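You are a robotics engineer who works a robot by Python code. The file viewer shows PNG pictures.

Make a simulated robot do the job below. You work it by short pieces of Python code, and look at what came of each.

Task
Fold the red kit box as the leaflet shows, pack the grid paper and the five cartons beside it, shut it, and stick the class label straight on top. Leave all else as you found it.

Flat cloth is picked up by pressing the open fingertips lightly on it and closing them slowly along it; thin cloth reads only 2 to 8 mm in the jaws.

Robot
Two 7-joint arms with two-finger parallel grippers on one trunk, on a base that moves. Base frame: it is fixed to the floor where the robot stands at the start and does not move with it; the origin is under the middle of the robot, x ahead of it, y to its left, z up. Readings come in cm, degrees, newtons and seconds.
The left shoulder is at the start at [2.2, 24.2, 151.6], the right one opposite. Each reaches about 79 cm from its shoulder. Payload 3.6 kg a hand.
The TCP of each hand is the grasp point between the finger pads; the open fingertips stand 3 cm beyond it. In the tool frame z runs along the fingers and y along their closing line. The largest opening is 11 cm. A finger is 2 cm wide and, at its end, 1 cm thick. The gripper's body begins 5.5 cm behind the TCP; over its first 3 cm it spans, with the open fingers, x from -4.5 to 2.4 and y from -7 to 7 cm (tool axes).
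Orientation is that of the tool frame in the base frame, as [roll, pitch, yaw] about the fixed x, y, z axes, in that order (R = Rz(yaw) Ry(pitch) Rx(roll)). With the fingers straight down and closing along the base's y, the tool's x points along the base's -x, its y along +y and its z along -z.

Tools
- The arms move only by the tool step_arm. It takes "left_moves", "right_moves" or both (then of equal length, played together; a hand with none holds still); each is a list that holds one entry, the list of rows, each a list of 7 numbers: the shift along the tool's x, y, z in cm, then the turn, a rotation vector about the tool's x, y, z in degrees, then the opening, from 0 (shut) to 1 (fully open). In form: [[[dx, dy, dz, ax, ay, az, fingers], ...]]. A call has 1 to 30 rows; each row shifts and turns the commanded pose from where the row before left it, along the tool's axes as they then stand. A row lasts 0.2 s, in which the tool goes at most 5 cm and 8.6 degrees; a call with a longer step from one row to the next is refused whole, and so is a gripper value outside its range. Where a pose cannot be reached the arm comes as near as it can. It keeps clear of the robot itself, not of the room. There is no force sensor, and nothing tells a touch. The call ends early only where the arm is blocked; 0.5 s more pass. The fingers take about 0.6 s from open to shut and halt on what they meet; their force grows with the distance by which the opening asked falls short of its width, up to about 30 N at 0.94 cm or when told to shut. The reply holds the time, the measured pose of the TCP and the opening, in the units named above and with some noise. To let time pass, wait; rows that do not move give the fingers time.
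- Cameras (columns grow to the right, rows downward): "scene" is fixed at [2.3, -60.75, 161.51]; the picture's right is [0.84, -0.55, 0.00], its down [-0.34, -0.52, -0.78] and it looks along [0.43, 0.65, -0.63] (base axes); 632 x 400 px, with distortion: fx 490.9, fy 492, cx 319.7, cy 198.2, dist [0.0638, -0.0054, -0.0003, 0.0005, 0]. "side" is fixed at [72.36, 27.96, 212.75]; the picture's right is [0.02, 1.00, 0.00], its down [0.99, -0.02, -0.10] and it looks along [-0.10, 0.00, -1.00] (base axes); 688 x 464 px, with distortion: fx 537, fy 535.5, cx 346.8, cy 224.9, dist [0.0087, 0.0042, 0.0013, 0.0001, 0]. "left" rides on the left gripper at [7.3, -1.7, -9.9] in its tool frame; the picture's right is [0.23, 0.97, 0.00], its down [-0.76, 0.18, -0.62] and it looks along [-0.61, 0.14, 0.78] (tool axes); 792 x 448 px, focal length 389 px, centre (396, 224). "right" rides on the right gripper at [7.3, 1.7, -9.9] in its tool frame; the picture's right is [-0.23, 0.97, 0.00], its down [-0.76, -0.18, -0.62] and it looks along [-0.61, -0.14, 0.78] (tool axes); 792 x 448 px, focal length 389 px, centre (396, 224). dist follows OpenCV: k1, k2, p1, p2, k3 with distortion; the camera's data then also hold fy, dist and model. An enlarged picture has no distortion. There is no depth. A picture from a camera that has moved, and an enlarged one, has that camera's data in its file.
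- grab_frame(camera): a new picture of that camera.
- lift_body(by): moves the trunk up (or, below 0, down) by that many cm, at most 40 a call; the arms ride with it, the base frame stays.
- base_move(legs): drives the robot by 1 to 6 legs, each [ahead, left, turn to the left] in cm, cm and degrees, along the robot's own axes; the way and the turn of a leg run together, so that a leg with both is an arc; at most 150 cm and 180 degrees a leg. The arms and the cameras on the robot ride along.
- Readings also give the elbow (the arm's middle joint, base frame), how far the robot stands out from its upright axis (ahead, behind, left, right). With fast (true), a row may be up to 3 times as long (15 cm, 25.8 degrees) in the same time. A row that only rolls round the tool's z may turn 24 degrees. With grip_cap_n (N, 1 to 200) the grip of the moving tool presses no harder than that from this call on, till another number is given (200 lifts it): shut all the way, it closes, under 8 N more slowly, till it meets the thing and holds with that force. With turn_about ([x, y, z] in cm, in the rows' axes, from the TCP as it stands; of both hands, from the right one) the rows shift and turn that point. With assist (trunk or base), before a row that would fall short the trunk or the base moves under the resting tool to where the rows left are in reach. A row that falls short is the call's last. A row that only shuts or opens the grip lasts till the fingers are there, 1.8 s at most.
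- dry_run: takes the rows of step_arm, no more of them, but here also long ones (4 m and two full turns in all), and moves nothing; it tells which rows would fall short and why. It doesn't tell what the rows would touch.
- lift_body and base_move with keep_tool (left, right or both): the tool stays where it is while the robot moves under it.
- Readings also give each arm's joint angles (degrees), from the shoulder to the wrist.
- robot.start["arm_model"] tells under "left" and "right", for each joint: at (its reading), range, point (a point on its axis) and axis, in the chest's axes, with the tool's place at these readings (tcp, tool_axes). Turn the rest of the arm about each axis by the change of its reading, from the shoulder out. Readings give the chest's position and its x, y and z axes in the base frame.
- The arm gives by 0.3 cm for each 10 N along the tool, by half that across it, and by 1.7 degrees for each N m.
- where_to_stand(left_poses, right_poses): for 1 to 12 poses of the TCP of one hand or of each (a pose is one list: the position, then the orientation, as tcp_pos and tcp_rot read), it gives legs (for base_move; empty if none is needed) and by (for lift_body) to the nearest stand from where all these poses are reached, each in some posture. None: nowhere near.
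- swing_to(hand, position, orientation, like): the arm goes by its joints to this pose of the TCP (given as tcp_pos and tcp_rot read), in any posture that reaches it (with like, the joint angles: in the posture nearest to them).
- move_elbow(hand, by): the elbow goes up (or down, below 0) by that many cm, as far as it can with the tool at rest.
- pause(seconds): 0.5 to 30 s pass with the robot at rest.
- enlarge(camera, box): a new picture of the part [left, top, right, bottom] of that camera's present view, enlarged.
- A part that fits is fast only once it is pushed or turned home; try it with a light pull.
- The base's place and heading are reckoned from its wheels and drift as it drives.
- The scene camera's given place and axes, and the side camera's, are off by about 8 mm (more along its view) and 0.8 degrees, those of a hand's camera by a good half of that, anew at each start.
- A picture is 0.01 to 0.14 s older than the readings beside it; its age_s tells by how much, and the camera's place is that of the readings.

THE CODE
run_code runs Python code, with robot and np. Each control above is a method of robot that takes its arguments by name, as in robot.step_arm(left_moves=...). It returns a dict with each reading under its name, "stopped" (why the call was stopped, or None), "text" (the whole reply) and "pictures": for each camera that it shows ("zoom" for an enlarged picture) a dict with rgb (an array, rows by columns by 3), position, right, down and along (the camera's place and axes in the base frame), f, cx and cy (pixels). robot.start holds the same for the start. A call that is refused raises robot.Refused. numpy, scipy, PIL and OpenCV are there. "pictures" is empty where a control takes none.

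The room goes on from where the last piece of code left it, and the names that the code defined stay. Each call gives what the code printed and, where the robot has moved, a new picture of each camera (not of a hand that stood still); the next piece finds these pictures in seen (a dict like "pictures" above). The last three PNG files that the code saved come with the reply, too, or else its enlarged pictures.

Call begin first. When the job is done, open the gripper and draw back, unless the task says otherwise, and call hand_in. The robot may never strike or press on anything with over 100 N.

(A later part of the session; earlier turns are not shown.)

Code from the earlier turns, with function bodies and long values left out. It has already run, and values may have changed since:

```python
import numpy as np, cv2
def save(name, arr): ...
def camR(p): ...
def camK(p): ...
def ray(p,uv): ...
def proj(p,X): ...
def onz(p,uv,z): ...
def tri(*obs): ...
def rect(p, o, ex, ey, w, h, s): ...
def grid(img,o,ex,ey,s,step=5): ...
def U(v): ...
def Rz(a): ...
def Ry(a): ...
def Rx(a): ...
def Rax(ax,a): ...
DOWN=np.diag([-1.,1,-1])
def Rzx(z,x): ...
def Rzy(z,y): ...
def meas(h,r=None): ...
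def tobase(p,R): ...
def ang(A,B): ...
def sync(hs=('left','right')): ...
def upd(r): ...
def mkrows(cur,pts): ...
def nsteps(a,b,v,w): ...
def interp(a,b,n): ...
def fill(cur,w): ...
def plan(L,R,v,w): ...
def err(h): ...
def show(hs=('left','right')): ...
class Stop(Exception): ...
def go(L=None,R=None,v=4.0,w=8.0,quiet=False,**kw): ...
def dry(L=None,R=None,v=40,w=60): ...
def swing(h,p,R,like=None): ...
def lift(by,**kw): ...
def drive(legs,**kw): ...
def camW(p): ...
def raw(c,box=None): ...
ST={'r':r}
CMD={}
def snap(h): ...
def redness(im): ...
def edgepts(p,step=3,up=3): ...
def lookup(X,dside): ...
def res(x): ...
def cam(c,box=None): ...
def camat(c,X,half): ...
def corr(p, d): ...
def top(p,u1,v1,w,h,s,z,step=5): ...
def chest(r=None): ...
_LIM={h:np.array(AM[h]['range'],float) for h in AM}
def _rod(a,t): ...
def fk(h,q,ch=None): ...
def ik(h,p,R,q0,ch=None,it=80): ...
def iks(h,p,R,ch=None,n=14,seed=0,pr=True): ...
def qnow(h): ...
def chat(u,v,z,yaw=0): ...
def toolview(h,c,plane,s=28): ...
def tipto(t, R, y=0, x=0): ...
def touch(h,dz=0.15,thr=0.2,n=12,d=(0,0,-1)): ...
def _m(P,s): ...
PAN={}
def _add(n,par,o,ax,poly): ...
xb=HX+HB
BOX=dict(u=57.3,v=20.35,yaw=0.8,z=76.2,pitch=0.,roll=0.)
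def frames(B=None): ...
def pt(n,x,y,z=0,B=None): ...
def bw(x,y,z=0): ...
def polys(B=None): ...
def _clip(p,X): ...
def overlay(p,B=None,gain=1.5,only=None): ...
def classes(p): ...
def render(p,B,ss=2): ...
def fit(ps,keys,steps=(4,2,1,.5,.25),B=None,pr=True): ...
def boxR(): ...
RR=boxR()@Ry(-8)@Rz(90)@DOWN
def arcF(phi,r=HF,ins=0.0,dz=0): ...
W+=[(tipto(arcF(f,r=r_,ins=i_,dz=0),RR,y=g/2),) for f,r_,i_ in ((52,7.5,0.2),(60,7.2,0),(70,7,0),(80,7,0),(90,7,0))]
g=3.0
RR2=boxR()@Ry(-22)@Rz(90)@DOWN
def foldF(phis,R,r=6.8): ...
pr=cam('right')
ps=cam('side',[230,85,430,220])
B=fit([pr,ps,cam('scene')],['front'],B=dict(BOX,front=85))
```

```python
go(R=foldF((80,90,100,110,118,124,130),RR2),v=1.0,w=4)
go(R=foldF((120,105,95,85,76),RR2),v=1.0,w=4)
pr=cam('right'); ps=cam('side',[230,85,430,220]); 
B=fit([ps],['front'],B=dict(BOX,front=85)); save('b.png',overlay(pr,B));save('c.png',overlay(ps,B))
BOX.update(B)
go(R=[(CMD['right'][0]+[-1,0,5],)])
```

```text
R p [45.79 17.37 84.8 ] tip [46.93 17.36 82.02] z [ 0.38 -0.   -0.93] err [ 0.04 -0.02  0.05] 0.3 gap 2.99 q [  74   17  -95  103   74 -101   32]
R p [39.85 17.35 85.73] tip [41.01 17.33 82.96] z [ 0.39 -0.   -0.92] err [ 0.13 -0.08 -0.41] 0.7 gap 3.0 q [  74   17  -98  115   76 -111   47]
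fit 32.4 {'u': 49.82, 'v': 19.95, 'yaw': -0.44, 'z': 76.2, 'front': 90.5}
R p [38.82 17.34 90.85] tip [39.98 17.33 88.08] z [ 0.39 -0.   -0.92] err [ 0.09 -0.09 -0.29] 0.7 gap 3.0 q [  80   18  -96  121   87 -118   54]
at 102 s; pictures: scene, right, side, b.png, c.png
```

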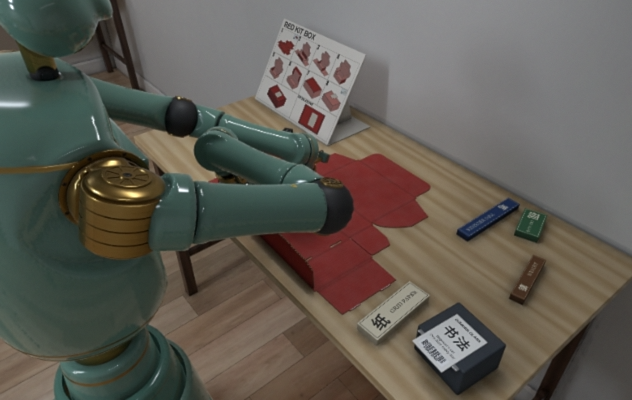

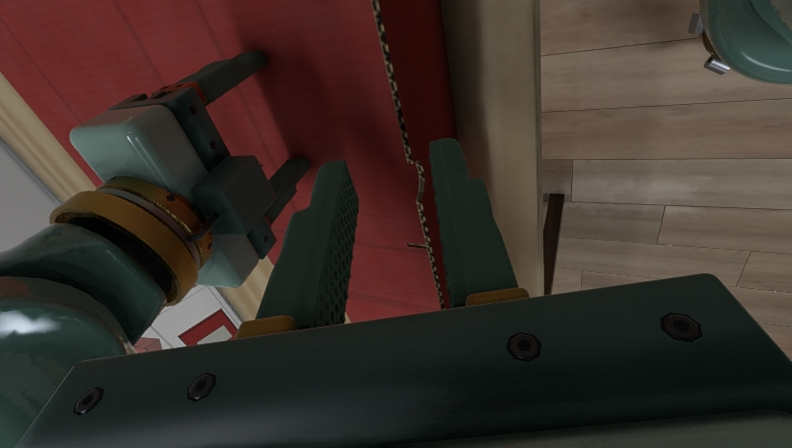

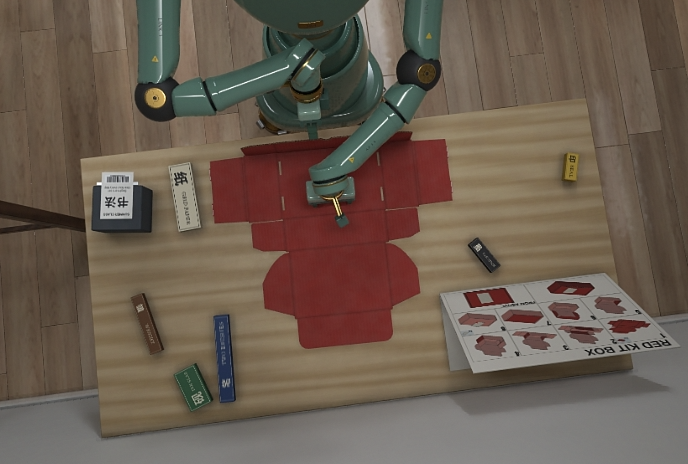

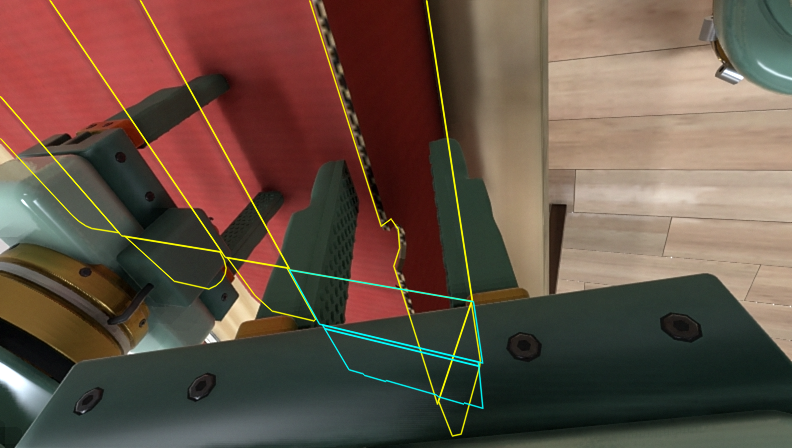

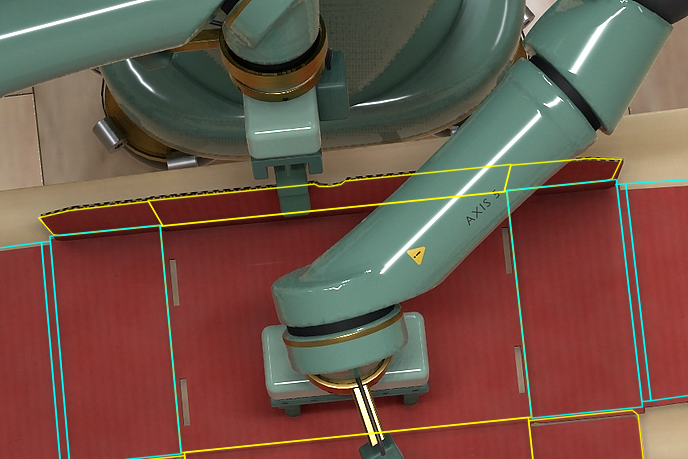

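```python
go(L=[(CMD['left'][0]+[0,0,6],),([52,34,97],Rz(-120)@DOWN),([48,40,100],Rz(-60)@DOWN,1)],R=[(CMD['right'][0]+[0,-3,3],),([42,4,97],Rz(70)@DOWN),([48,0,100],Rz(60)@DOWN,1)],grip_cap_n=200)
r=drive([[11,0,0]])
r=lift(-5)
print(chest()[0],np.degrees(np.arcsin(-chest()[1][2,0])), r['stands out'])
pl,pr,ps=cam('left'),cam('right'),cam('side',[180,85,490,355])
B=fit([ps],['u','v','yaw','front'],steps=(2,1,.5,.25)); BOX.update(B)
Bl=fit([pl],['u','v','yaw'],steps=(2,1,.5,.25)); Br=fit([pr],['u','v','yaw'],steps=(2,1,.5,.25)); Bh=fit([pl,pr],['u','v','yaw'],steps=(2,1,.5,.25))
save('a.png',overlay(pl)); save('b.png',overlay(pr))
```

```text
L p [48.19 40.01 99.91] tip [48.2  40.   96.91] z [ 0. -0. -1.] err [ 0.19  0.01 -0.09] 0.2 gap 11.0 q [  98   45  -90  105  124 -109   35]
R p [48.07 -0.22 99.63] tip [48.1  -0.21 96.63] z [ 0.01  0.   -1.  ] err [ 0.07 -0.22 -0.37] 0.5 gap 10.94 q [  92   44  -83  106  124 -114   39]
drive None [11.02 19.21  0.  ] 0.39999999999999947
L p [58.81 40.11 99.96] tip [58.82 40.1  96.96] z [ 0. -0. -1.] err [0. 0. 0.] 0.0 gap 11.0 q [  97   45  -90  105  124 -109   35]
R p [58.89 -0.1  99.77] tip [58.92 -0.09 96.77] z [ 0.01  0.   -1.  ] err [0. 0. 0.] 0.0 gap 10.94 q [  92   44  -83  106  124 -114   39]
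lift None [15.47, 21.14, 114.66] [-25.9, 50.4]
L p [58.74 40.08 94.95] tip [58.74 40.08 91.95] z [ 0. -0. -1.] err [0. 0. 0.] 0.0 gap 11.0 q [ 103   46  -93  109  125 -107   36]
R p [58.89 -0.02 94.88] tip [58.92 -0.02 91.88] z [ 0.01  0.   -1.  ] err [0. 0. 0.] 0.0 gap 10.94 q [ 101   46  -91  110  124 -107   39]
[ 17.56  19.44 114.66] 10.678682110916014 [54.7, 32.0, 51.2, 50.7]
fit 80.5 {'u': 50.1, 'v': 20.03, 'yaw': -0.69, 'z': 76.2, 'front': 88.0}
fit 62.1 {'u': 50.15, 'v': 19.98, 'yaw': -0.75, 'z': 76.2, 'front': 88.0}
fit 30.1 {'u': 49.92, 'v': 19.75, 'yaw': -0.69, 'z': 76.2, 'front': 88.0}
fit 95.1 {'u': 50.05, 'v': 19.9, 'yaw': -0.94, 'z': 76.2, 'front': 88.0}
at 109 s; pictures: scene, right, left, side, a.png, b.png
```

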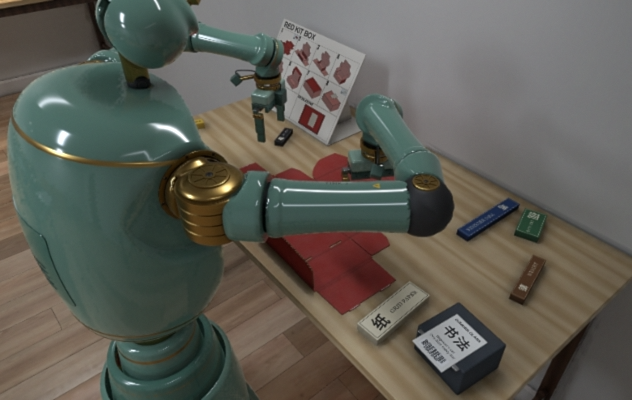

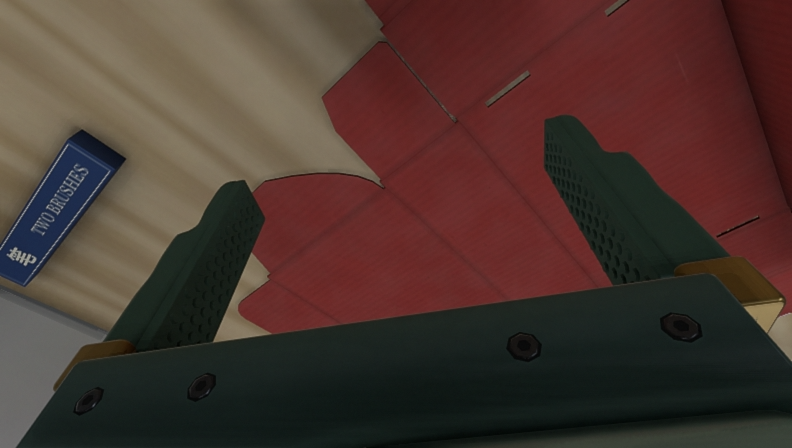

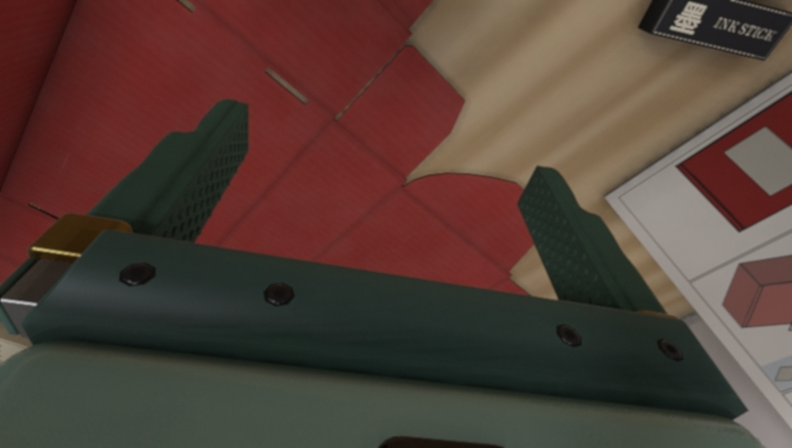

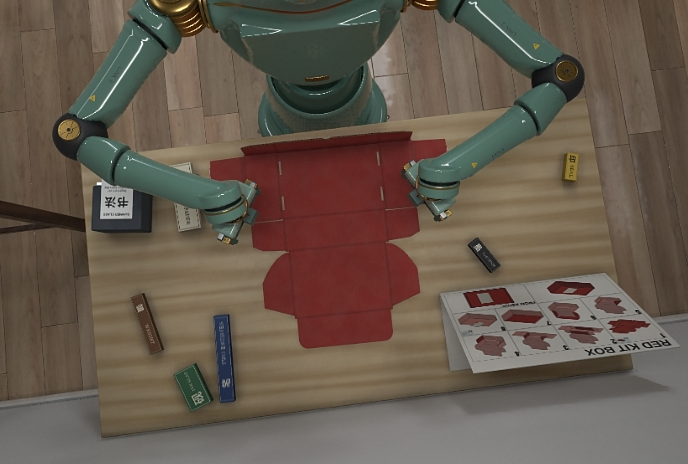

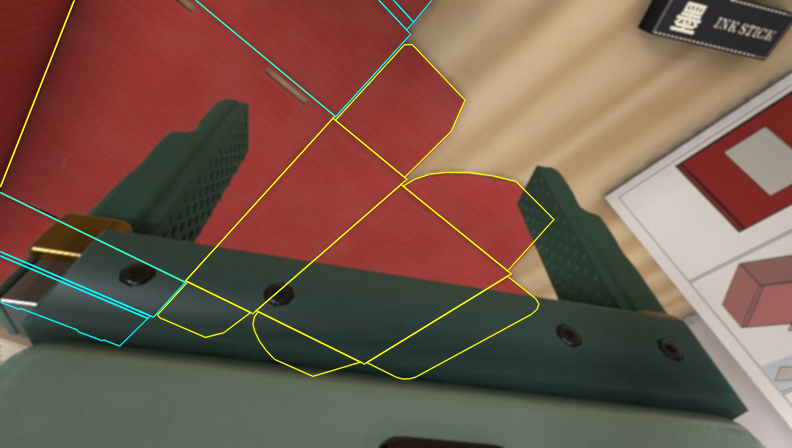

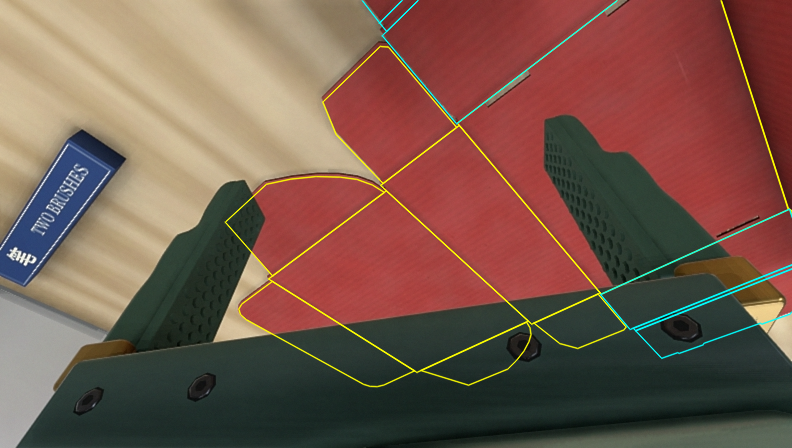

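```python
BOX.update(u=50.05,v=19.9,yaw=-0.75)
def St(**k): B=dict(BOX); B.update(k); return B
def onpanel(n,xy,zdir,xdir,B=None,z=0):
    R,t=frames(B)[n]; return R@np.array([xy[0],xy[1],z])+t, R@Rzx(zdir,xdir)
def follow(h,poses,q0=None,ch=None):
    q=qnow(h) if q0 is None else q0; lo,hi=_LIM[h].T
    for p,R in poses:
        q,e,P=ik(h,p,R,q,ch,it=150); print('e %.1f m %.0f'%(e,np.min(np.minimum(q-lo,hi-q))),np.round(q).astype(int),'tcp',p,'elb',P[3],'wr',P[5])
    return q
XD=xb+10
RR=boxR()@Rx(2.5)@Rz(180)@DOWN
gd=lambda b,l,d: onpanel('dR',(XD,-18.0),[0,1,0],[1,0,0],St(back=b,lid=l,dR=d))
poses=[([70,0,88],Rz(120)@DOWN),(tipto(bw(XD,-20,0),RR,y=3),RR)]+[gd(*a) for a in ((0,0,70),(0,0,40),(30,0,40),(60,0,35),(90,0,30),(110,-20,30),(135,-45,30))]
follow('right',poses)
RL=boxR()@Rz(-90)@DOWN
follow('left',[(tipto(bw(XD,4,0),RL),RL)])
P=plan(None,[(p,R) for p,R in poses],40,70); print(len(P['right']))
dry(R=poses); dry(L=[(tipto(bw(XD,4,0),RL),RL)])
```

```text
e 0.0 m 52 [  85   30  -78   75  112 -110  -41] tcp [70, 0, 88] elb [ 47.24 -17.9  107.44] wr [ 69.98  -0.   107.  ]
e 0.0 m 25 [  80    6  -68   27   94  -95 -131] tcp [76.87  2.41 79.33] elb [ 49.36  -5.34 104.35] wr [76.81  1.57 98.31]
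e 0.0 m 31 [  78   11  -59   33  104  -94 -135] tcp [76.91  5.33 81.6 ] elb [ 48.97  -7.89 103.7 ] wr [76.8  -1.18 99.46]
e 1.4 m 10 [  72   13  -43   20  123  -93 -162] tcp [76.88  2.89 79.9 ] elb [ 47.78  -9.86 101.48] wr [ 75.27 -11.4   92.57]
e 0.0 m 15 [  51   33  -33   81  107  -73 -157] tcp [72.57  2.95 88.58] elb [ 38.98 -20.37  95.25] wr [ 66.26 -11.53  99.14]
e 0.0 m 2 [  35  -19   33  109   97 -135 -170] tcp [64.85  2.74 93.74] elb [34.26  3.82 87.94] wr [ 55.2  -12.7   99.18]
e 4.6 m 2 [  27  -19   41  120  141 -158 -170] tcp [55.65  2.6  94.55] elb [30.03  3.49 85.92] wr [ 47.76 -16.53  96.98]
e 4.6 m 2 [  21  -19   41  125  144 -157 -170] tcp [52.79  2.63 94.05] elb [27.43  3.48 85.1 ] wr [ 45.01 -16.49  96.49]
e 5.2 m 2 [  16  -19   41  127  149 -159 -170] tcp [49.75  2.67 92.1 ] elb [24.4   3.43 84.44] wr [ 42.33 -16.78  94.82]
e 4.5 m 22 [ 84  -1 -90  38 102 -85 -26] tcp [77.15 23.55 79.2 ] elb [ 49.28  40.53 105.59] wr [72.78 25.06 98.76]
9
right hand would fall short: row 5, 8, 9, 10 (row 5: the arm is stretched; short by 0.9 cm and 8.0 degrees; another posture of the arm reaches the last pose; with assist the robot looks for a place from which the rows are in reach)
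left hand would fall short: row 1 (row 1: the arm is stretched; short by 3.1 cm and 3.0 degrees; the last pose is in reach with the trunk moved by -15.0 cm; with assist the robot looks for a place from which the rows are in reach)
at 109 s; pictures: scene, side
```

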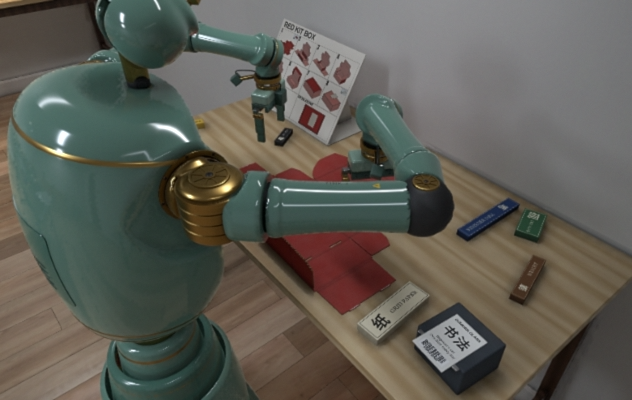

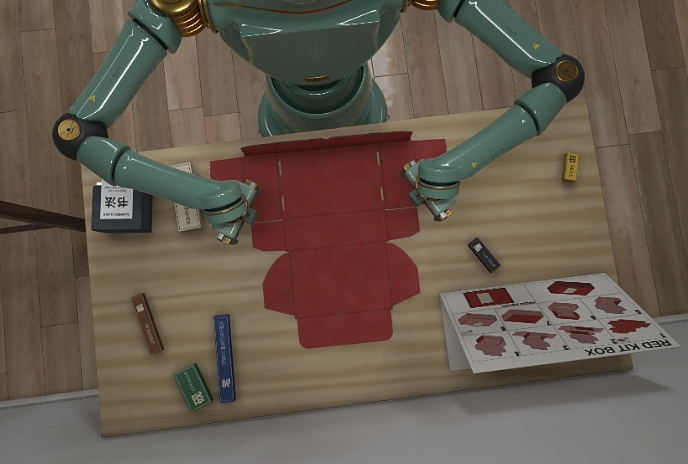

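```python
r=lift(-3)
XD=xb+8.8
RR=boxR()@Rx(2.5)@Ry(-8)@DOWN
gd=lambda b,l,d: onpanel('dR',(XD,-17.8),[np.sin(np.radians(20)),np.cos(np.radians(20)),0],[-1,0,0],St(back=b,lid=l,dR=d))
poses=[([70,0,88],RR),(tipto(bw(XD,-20,0),RR,y=-3),RR)]+[gd(*a) for a in ((0,0,70),(0,0,40),(30,0,40),(60,0,35),(90,0,30),(110,-20,30),(135,-45,30))]
follow('right',poses)
RL=boxR()@Ry(-20)@Rz(-90)@DOWN
follow('left',[(tipto(bw(XD,4,0),RL),RL)])
dry(R=poses); dry(L=[(tipto(bw(XD,4,0),RL),RL)])
```

```text
lift None [16.58, 21.32, 111.82] [-22.9, 53.4]
L p [58.79 40.01 92.03] tip [58.8  40.   89.03] z [ 0. -0. -1.] err [0. 0. 0.] 0.0 gap 11.0 q [ 106   47  -94  112  124 -106   37]
R p [58.85 -0.03 91.7 ] tip [58.88 -0.02 88.7 ] z [ 0.01  0.   -1.  ] err [0. 0. 0.] 0.0 gap 10.94 q [ 105   46  -94  112  123 -105   39]
e 0.0 m 49 [102  38 -98  89 111 -89  80] tcp [70, 0, 88] elb [ 47.32 -21.29 110.87] wr [ 67.35  -0.79 106.8 ]
e 0.0 m 47 [ 91  24 -96  64 105 -81  67] tcp [75.26  2.44 79.3 ] elb [ 49.83 -14.68 105.37] wr [72.6   1.65 98.1 ]
e 0.0 m 56 [ 88  33 -91  78  93 -59  68] tcp [75.71  5.41 81.42] elb [ 47.68 -19.05 104.33] wr [69.14 -0.61 98.19]
e 0.0 m 38 [ 71  39 -74  70 126 -46  26] tcp [75.68  3.06 79.77] elb [ 43.44 -22.01  98.51] wr [ 69.   -10.53  91.25]
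e 0.0 m 44 [ 68  55 -75 100  95 -13  24] tcp [71.6   3.11 87.86] elb [ 38.15 -28.36 100.56] wr [ 60.08 -10.44  94.55]
e 0.0 m 29 [ 58  64 -75 115  65  19  12] tcp [64.35  2.92 92.64] elb [ 32.94 -31.51 100.81] wr [ 52.01 -11.52  92.16]
e 0.0 m 27 [ 48  67 -76 117  34  51  -8] tcp [55.75  2.77 93.35] elb [ 29.89 -32.31  99.85] wr [ 46.61 -12.57  86.85]
e 0.0 m 24 [ 44  70 -77 120  34  52 -12] tcp [52.9   2.8  92.85] elb [ 28.51 -32.87 100.2 ] wr [ 43.76 -12.53  86.35]
e 0.0 m 23 [ 39  70 -78 121  31  56 -18] tcp [49.85  2.84 90.9 ] elb [ 27.35 -33.02  99.84] wr [ 40.71 -12.49  84.41]
e 0.0 m 32 [ 85   9 -88  64  81 -84  -6] tcp [74.92 23.57 79.02] elb [ 50.23  45.62 101.86] wr [68.43 23.66 96.87]
every row is in reach
every row is in reach
at 111 s; pictures: scene, right, left, side
```

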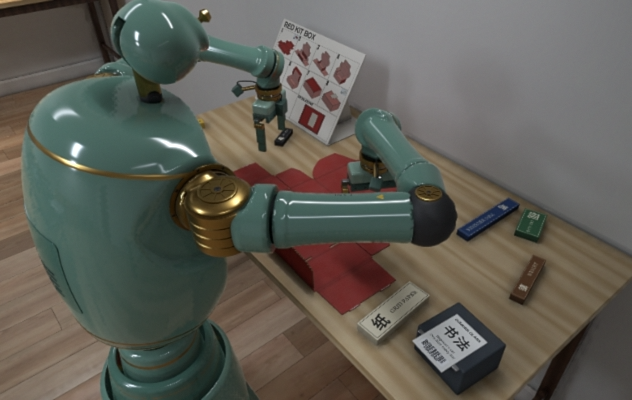

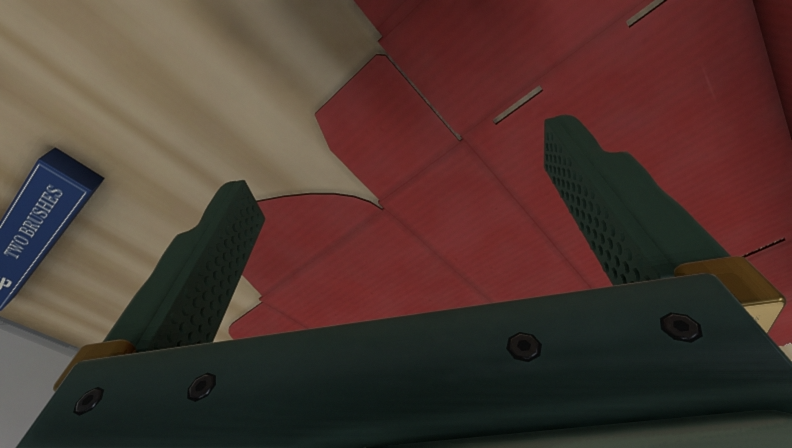

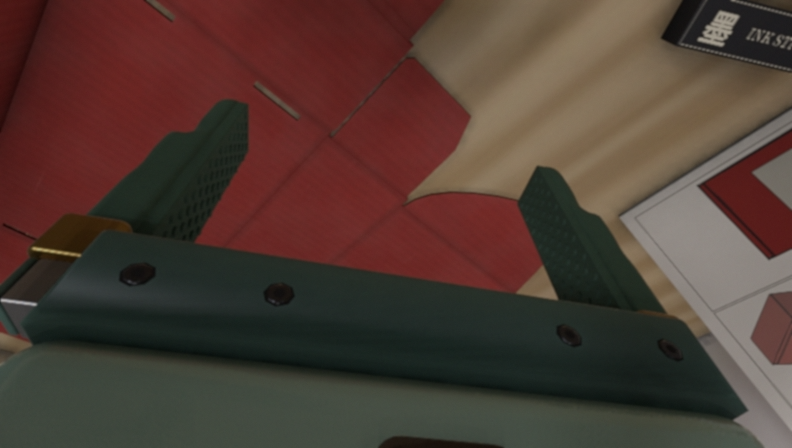

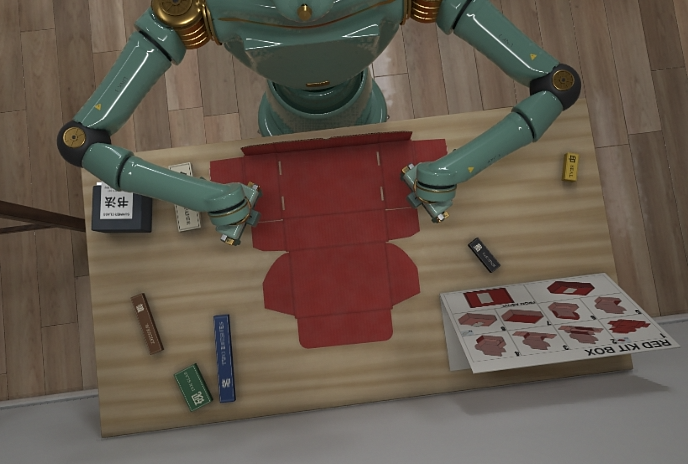

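```python
open('lib5.py','w').write('''
def _bx(x0,x1,y0,y1,z0,z1,s=0.7):
    g=np.meshgrid(*[np.linspace(a,b,max(2,int(np.ceil((b-a)/s))+1)) for a,b in ((x0,x1),(y0,y1),(z0,z1))],indexing='ij')
    P=np.stack(g,-1).reshape(-1,3); e=(np.isclose(P,[x0,y0,z0])|np.isclose(P,[x1,y1,z1])).any(1); return P[e]
def _cyl(r,z0,z1): return np.array([[r*np.cos(a),r*np.sin(a),z] for a in np.linspace(0,6.283,28) for z in np.arange(z0,z1+.1,1.0)])
def handpts(h,gap):
    s=-1 if h=='left' else 1; g=gap/2
    return dict(f1=np.vstack([_bx(-1,1,g,g+1,0,3,.5),_bx(-1,1,g,g+1.45,-5.5,0)]),f0=np.vstack([_bx(-1,1,-g-1,-g,0,3,.5),_bx(-1,1,-g-1.45,-g,-5.5,0)]),
      rail=_bx(-2.4,2.4,-max(5.8,g+1.5),max(5.8,g+1.5),-11,-5.5),sens=_bx(-4.6,-2.3,-1.5,1.5,-9.8,-5.6),cam=_bx(6.7,10.3,s*1.9-1.7,s*1.9+1.7,-13.8,-9.8),wrist=np.vstack([_cyl(3.6,-15,-11),_cyl(4.8,-23,-16)]))
def pdist(X,n,F):
    R,t=F[n]; L=(X-t)@R; P=PAN[n]['poly'][:,:2]; A=P; Bq=np.roll(P,-1,0); d=Bq-A
    w=L[:,None,:2]-A[None]; s=np.clip((w*d).sum(-1)/(d*d).sum(-1),0,1); de=np.linalg.norm(w-s[...,None]*d,axis=-1).min(1)
    y=L[:,None,1]; cr=((A[:,1]>y)!=(Bq[:,1]>y))&(L[:,None,0]<d[:,0]*(y-A[:,1])/np.where(d[:,1]==0,1e-9,d[:,1])+A[:,0]); ins=cr.sum(1)%2==1
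    return np.hypot(np.where(ins,0,de),L[:,2])
def clear(h,p,R,gap,B=None,skip=(),lim=1.2):
    F=frames(B); out=[]
    for k,P in handpts(h,gap).items():
        X=P@R.T+p
        if X[:,2].min()<76.1+lim: out.append('%s-table %.1f'%(k,X[:,2].min()-76.1))
        for n in PAN:
            if n in skip: continue
            d=pdist(X,n,F).min()
            if d<lim: out.append('%s-%s %.1f'%(k,n,d))
    return out
def hands(pl,Rl,gl,pr,Rr,gr):
    from scipy.spatial import cKDTree
    A=np.vstack(list(handpts('left',gl).values()))@Rl.T+pl; Bq=np.vstack(list(handpts('right',gr).values()))@Rr.T+pr
    return float(cKDTree(A).query(Bq)[0].min())
''')
exec(open('lib5.py').read())
RR=boxR()@Rx(2.5)@DOWN; g=6.0
RL=boxR()@Ry(-12)@Rz(-90)@DOWN
tL=bw(XD,4,0.2); tR=bw(XD,-19.62-0.5,0)
print(hands(tipto(tL,RL),RL,0,tipto(bw(XD,-13,6.5),RR,y=-2),RR,4))
go(L=[([68,28,86],RL,0),(tipto(tL+[0,0,0.6],RL),RL,0)],R=[([70,0,86],RR,g/11),(tipto(tR+[0,0,0.6],RR,y=-g/2),RR)])
touch('left',0.2,0.35); touch('right',0.12,0.1)
p,R=meas('right'); print(p+R@[0,-g/2,3],p+R@[0,g/2,3])
save('a.png',overlay(cam('right')))
```

```text
5.06316749109426
L p [75.27 23.5  79.61] tip [75.88 23.49 76.67] z [ 0.2  -0.   -0.98] err [-0.05 -0.07 -0.32] 0.4 gap 0.01 q [ 87   4 -87  53  93 -89 -14]
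R p [75.69  2.55 79.94] tip [75.68  2.69 76.94] z [-0.    0.05 -1.  ] err [0.02 0.24 0.01] 0.4 gap 6.01 q [ 93  18 -97  51 118 -90  60]
left touch at [75.33 23.6  79.34] e 0.41 k 4
right touch at [75.6   2.32 79.17] e 0.20 k 7
[75.55 -0.54 76.04] [75.63  5.45 76.3 ]
at 119 s; pictures: scene, right, left, side, a.png
```

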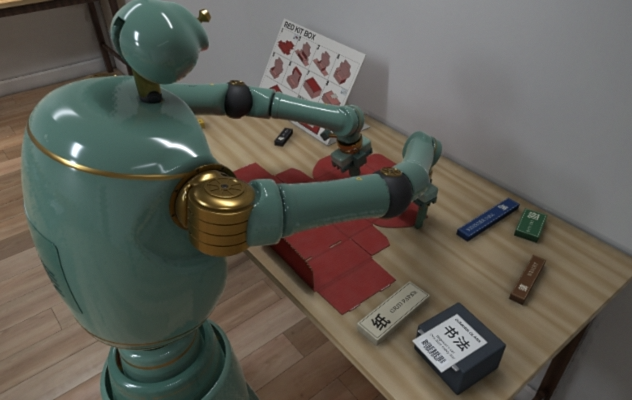

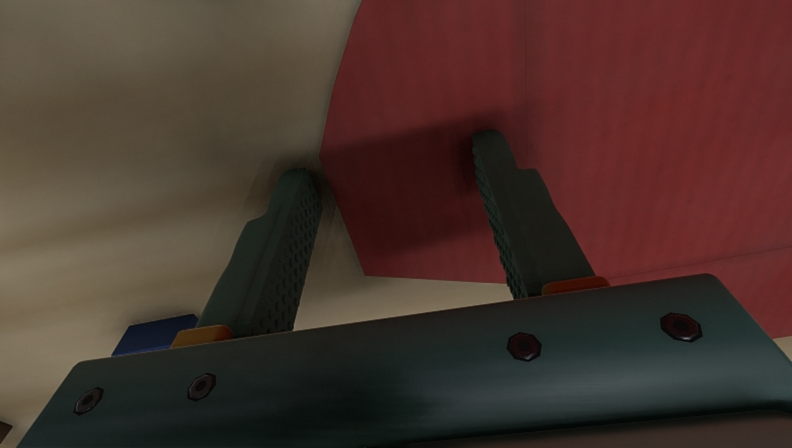

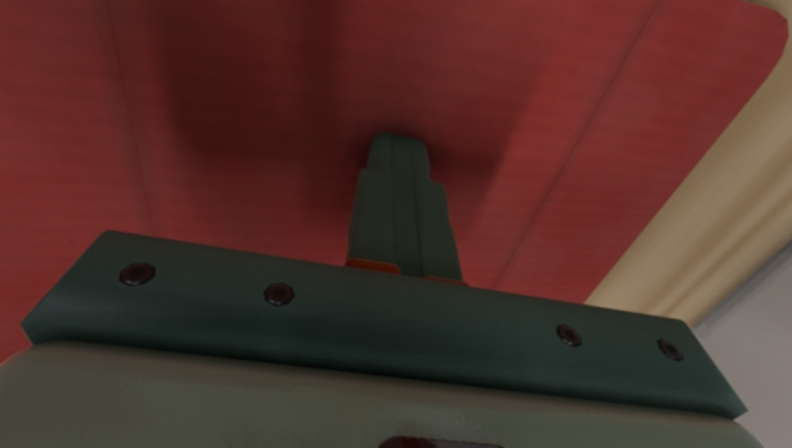

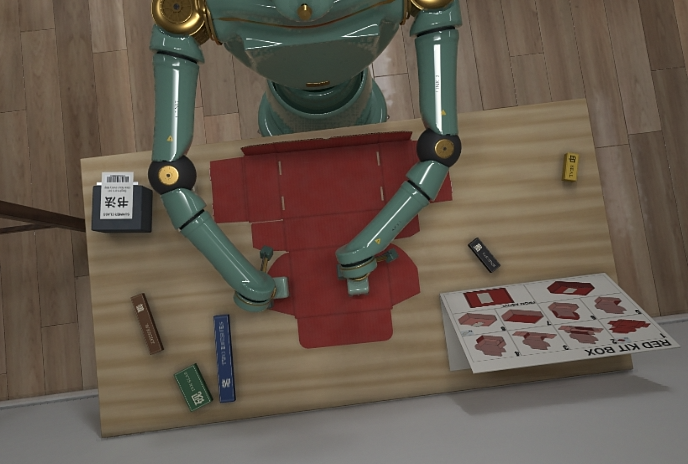

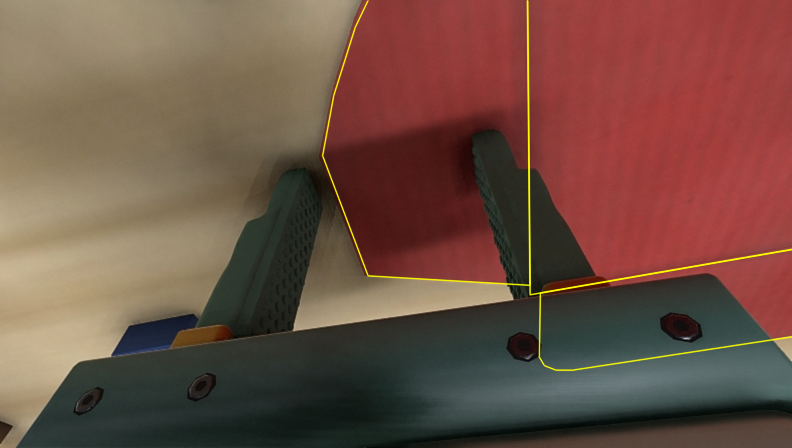

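```python
go(R=[(CMD['right'][0]+[0,0,0.1],None,4.2/11),None,None,None],grip_cap_n=4)
g=4.2
def arcD(phi,r=7.37,ins=0.0,dz=0):
    a=np.radians(phi); return bw(XD,-12.25-r*np.cos(a)+ins,r*np.sin(a)+dz)
go(R=[(tipto(arcD(f,ins=0.5,dz=-0.15),RR,y=-g/2),) for f in (4,8,12,16,20,26)],v=0.5)
save('a.png',overlay(cam('right'),St(dR=26)))
```

```text
R p [75.7   2.19 79.17] tip [75.68  2.32 76.17] z [-0.    0.04 -1.  ] err [ 0.02 -0.12  0.1 ] 0.4 gap 4.57 q [ 92  18 -96  50 117 -89  59]
R p [75.58  3.13 82.37] tip [75.58  3.25 79.37] z [-0.    0.04 -1.  ] err [-0.1  -0.03  0.  ] 0.2 gap 4.34 q [ 95  19 -96  53 119 -92  64]
at 124 s; pictures: scene, right, side, a.png
```

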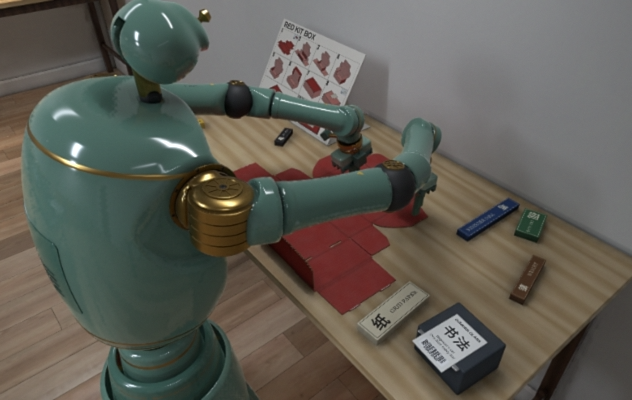

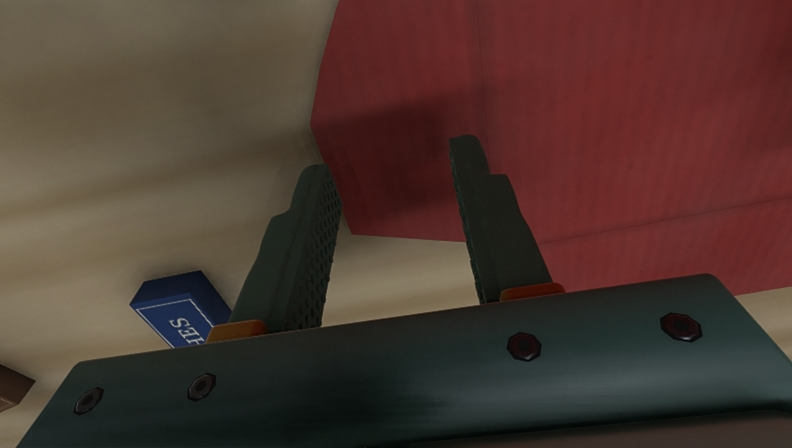

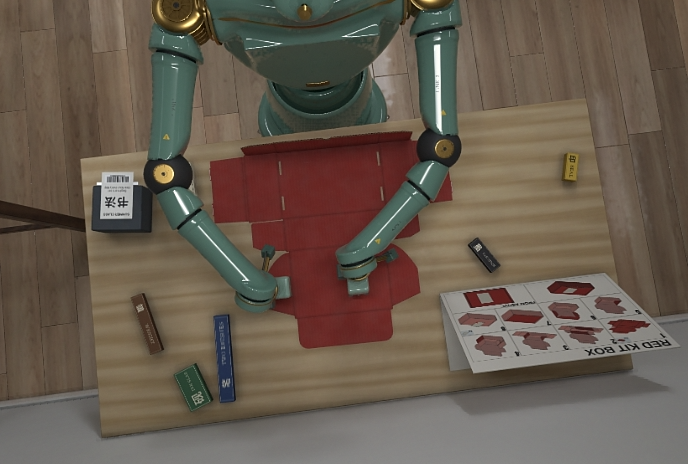

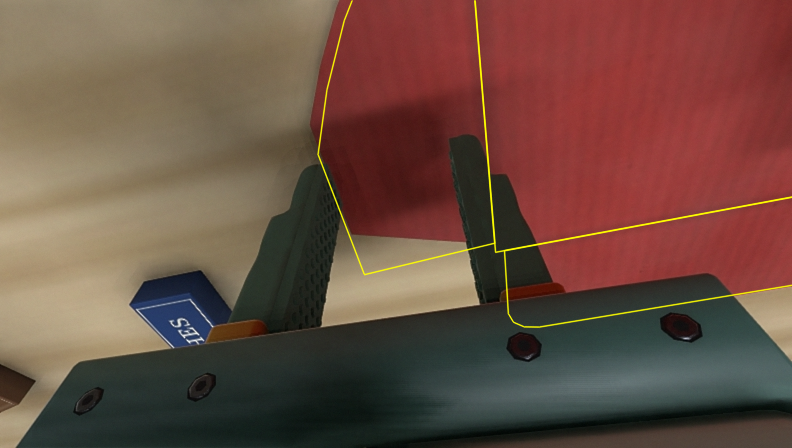

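```python
pr=cam('right'); BOX.update(fit([pr,cam('side',[180,85,490,355])],['u','v','yaw'],steps=(2,1,.5,.25)))
RR=boxR()@Rx(7)@DOWN; g=6.0
tR=bw(XD,-19.62-0.5,0)
go(R=[(tipto(tR+[0,0,2.5],RR,y=-g/2),RR,g/11),(tipto(tR+[0,0,0.5],RR,y=-g/2),RR)],L=[(CMD['left'][0]-[0,0,0.12],)])
touch('right',0.12,0.1)
p,R=meas('right'); print(p+R@[0,-g/2,3],p+R@[0,g/2,3])
a=camat('right',tR,66)
go(R=[(CMD['right'][0]+[0,0,0.05],None,4.0/11),(CMD['right'][0]+[0,0,0.1],None,4.0/11)],grip_cap_n=5)
b=camat('right',tR,66)
save('a.png',np.vstack([overlay(a,gain=2),overlay(b,gain=2)]))
```

```text
fit 96.6 {'u': 50.1, 'v': 19.98, 'yaw': -0.75, 'z': 76.2, 'front': 88.0}
L p [75.34 23.6  79.32] tip [75.98 23.59 76.39] z [ 0.21 -0.   -0.98] err [0.01 0.03 0.51] 0.4 gap 0.01 q [ 86   4 -87  53  92 -88 -14]
R p [75.59  2.18 80.03] tip [75.59  2.54 77.05] z [-0.    0.12 -0.99] err [-0.12  0.05 -0.01] 0.3 gap 6.05 q [ 91  20 -93  52 118 -88  57]
right touch at [75.6   2.18 80.03] e 0.11 k 0
[75.58 -0.44 76.69] [75.63  5.52 77.41]
R p [75.69  2.06 80.04] tip [75.69  2.42 77.06] z [-0.    0.12 -0.99] err [-0.03 -0.07  0.02] 0.3 gap 3.91 q [ 91  20 -93  52 118 -88  57]
at 127 s; pictures: scene, right, side, a.png
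```

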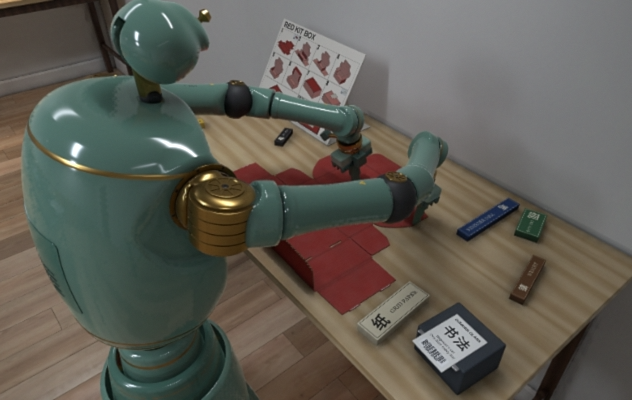

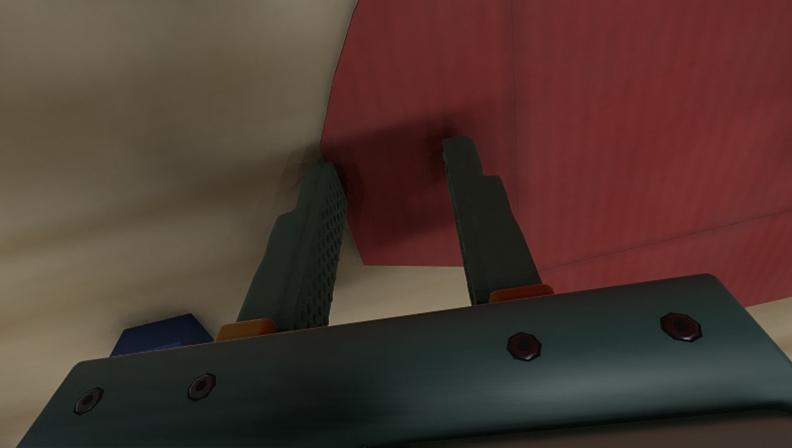

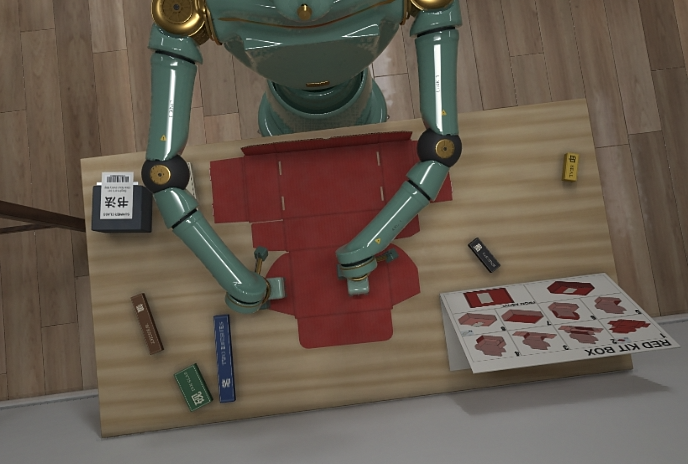

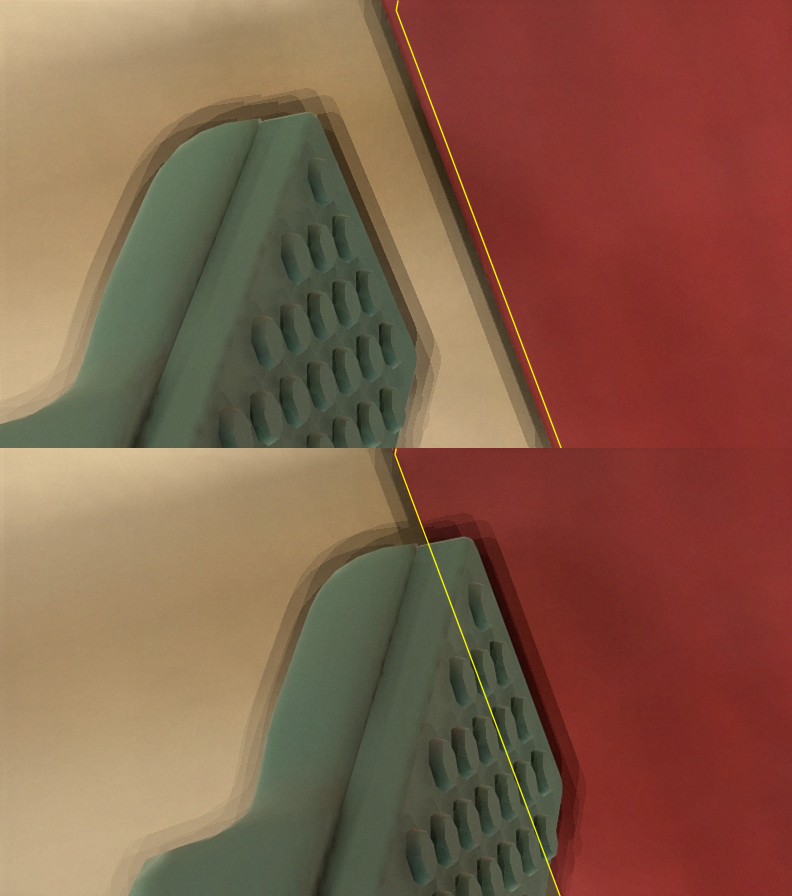

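```python
g=6.0
go(R=[(CMD['right'][0]+[0,0,0.1],None,g/11),None],quiet=True)
go(R=[(tipto(tR+[0,0,-0.35],RR,y=-g/2),RR)],v=0.4)
p,R=meas('right'); print(p+R@[0,-g/2,3],p+R@[0,g/2,3])
a=camat('right',tR,66)
go(R=[(CMD['right'][0]+[0,0,0.1],None,4.0/11),(CMD['right'][0]+[0,0,0.15],None,4.0/11),(CMD['right'][0]+[0,0,0.2],None,4.0/11)],grip_cap_n=5)
p,R=meas('right'); g_=ST['r']['right_finger_gap']; print(p+R@[0,-g_/2,3])
b=camat('right',tR,66)
save('a.png',np.vstack([overlay(a,gain=2),overlay(b,gain=2)]))
```

```text
R p [75.57  2.23 79.42] tip [75.57  2.58 76.44] z [ 0.    0.11 -0.99] err [-0.15  0.1   0.23] 0.5 gap 6.0 q [ 92  20 -96  52 119 -86  57]
[75.55 -0.4  76.1 ] [75.6   5.56 76.78]
R p [75.56  2.18 79.37] tip [75.56  2.54 76.39] z [-0.    0.12 -0.99] err [-0.15  0.05 -0.02] 0.2 gap 4.8 q [ 92  20 -96  52 119 -86  57]
[75.54  0.16 76.1 ]
at 129 s; pictures: scene, right, side, a.png
```

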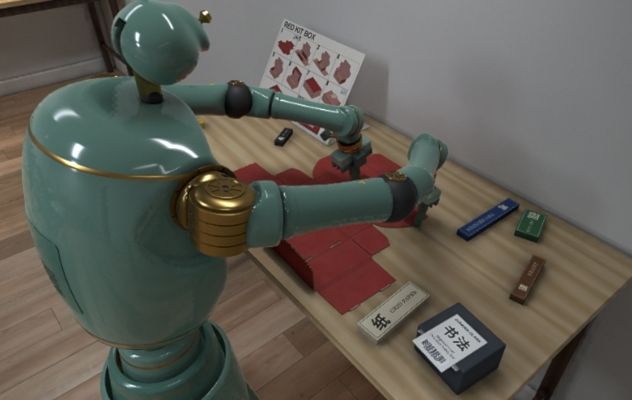

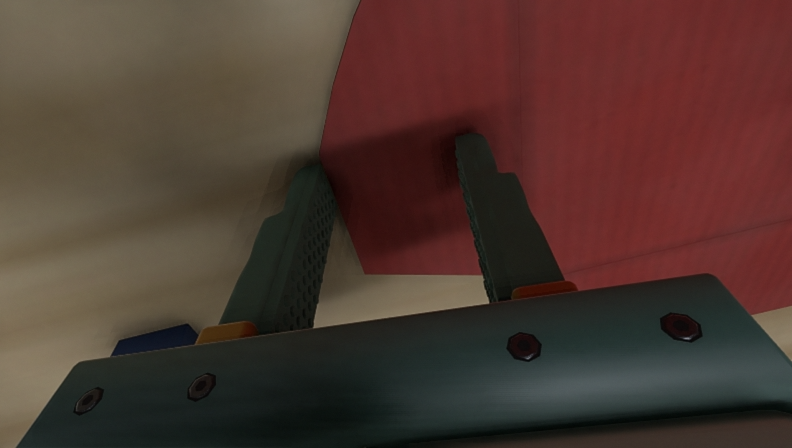

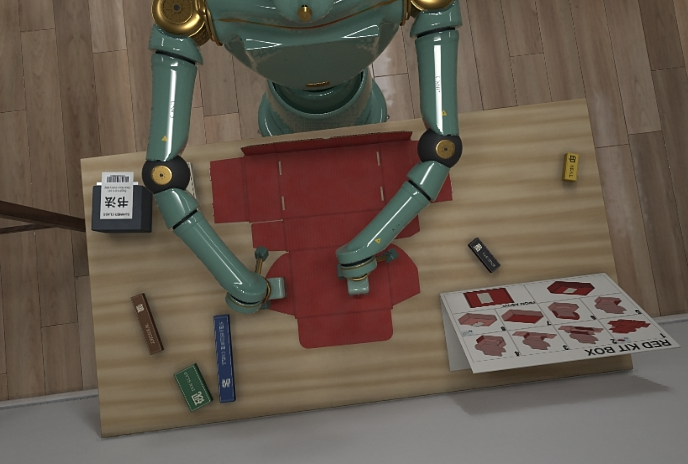

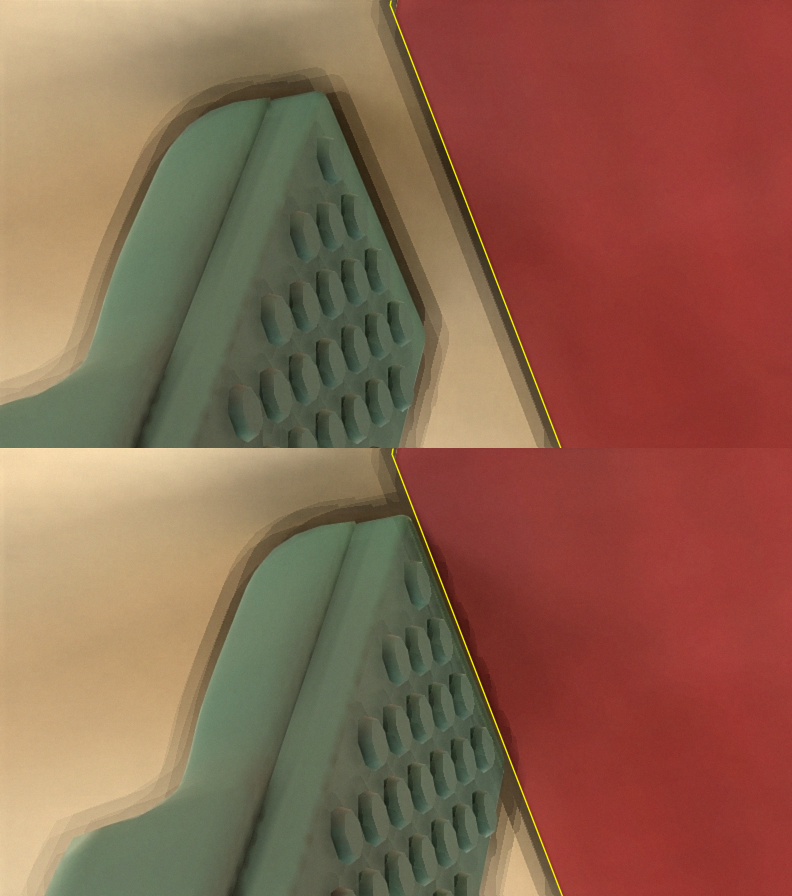

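```python
g=4.8
W=[(tipto(arcD(f,ins=0.15,dz=-0.1),RR,y=-g/2),RR,3.0/11) for f in (3,9,17,25,33,41)]
go(R=W,v=1.5,grip_cap_n=5)
pr=cam('right'); save('a.png',overlay(pr,St(dR=41)))
```

```text
R p [75.61  3.93 84.33] tip [75.62  4.29 81.35] z [ 0.    0.12 -0.99] err [-0.13 -0.06  0.12] 0.1 gap 3.11 q [ 97  20 -95  56 122 -92  63]
at 131 s; pictures: scene, right, side, a.png
```

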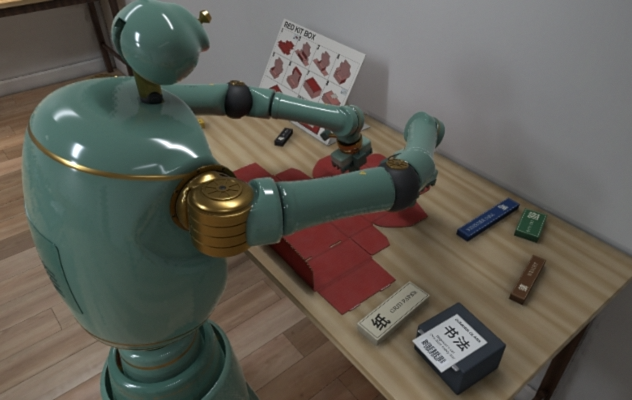

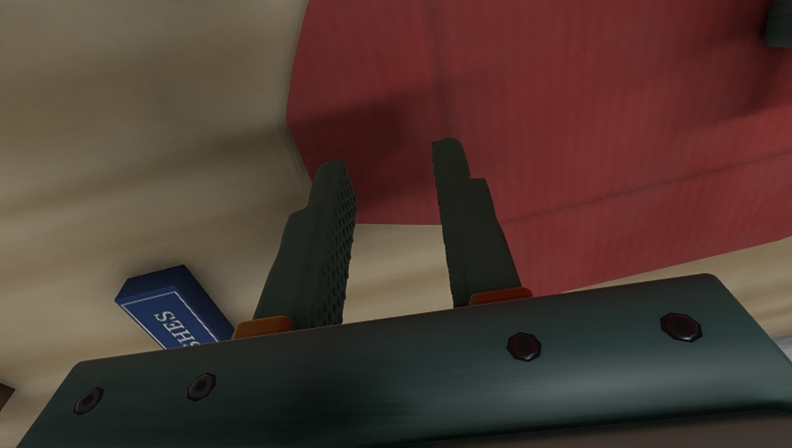

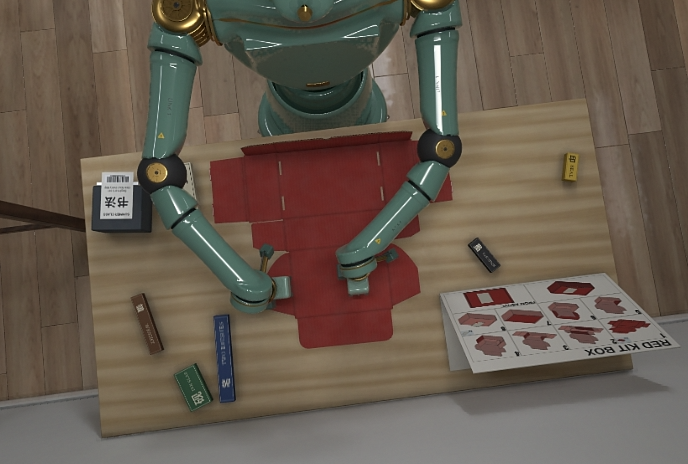

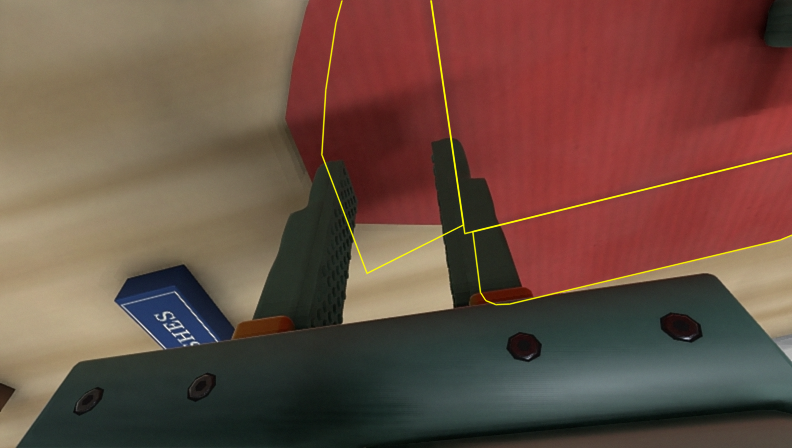

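```python
go(R=[(tipto(bw(XD-3,-23,3),RR,y=-3),RR,1)],grip_cap_n=200)
pr=cam('right'); ps=camat('scene',bw(XD,-16,0),55)
B=fit([pr,cam('side',[180,85,490,355])],['u','v','yaw','dR'],steps=(2,1,.5,.25))
B=fit([pr,ps],['dR'],B=B,steps=(2,1,.5,.25))
save('a.png',overlay(pr,B)); save('b.png',overlay(ps,B))
```

```text
R p [72.62 -0.69 82.72] tip [72.63 -0.32 79.74] z [ 0.    0.12 -0.99] err [-0.06  0.02  0.18] 0.1 gap 11.0 q [ 95  32 -95  69 119 -89  64]
fit 96.8 {'u': 50.07, 'v': 19.98, 'yaw': -0.62, 'z': 76.2, 'front': 88.0, 'dR': -3.5}
fit 19.3 {'u': 50.07, 'v': 19.98, 'yaw': -0.62, 'z': 76.2, 'front': 88.0, 'dR': -5.5}
at 132 s; pictures: scene, right, side, a.png, b.png
```

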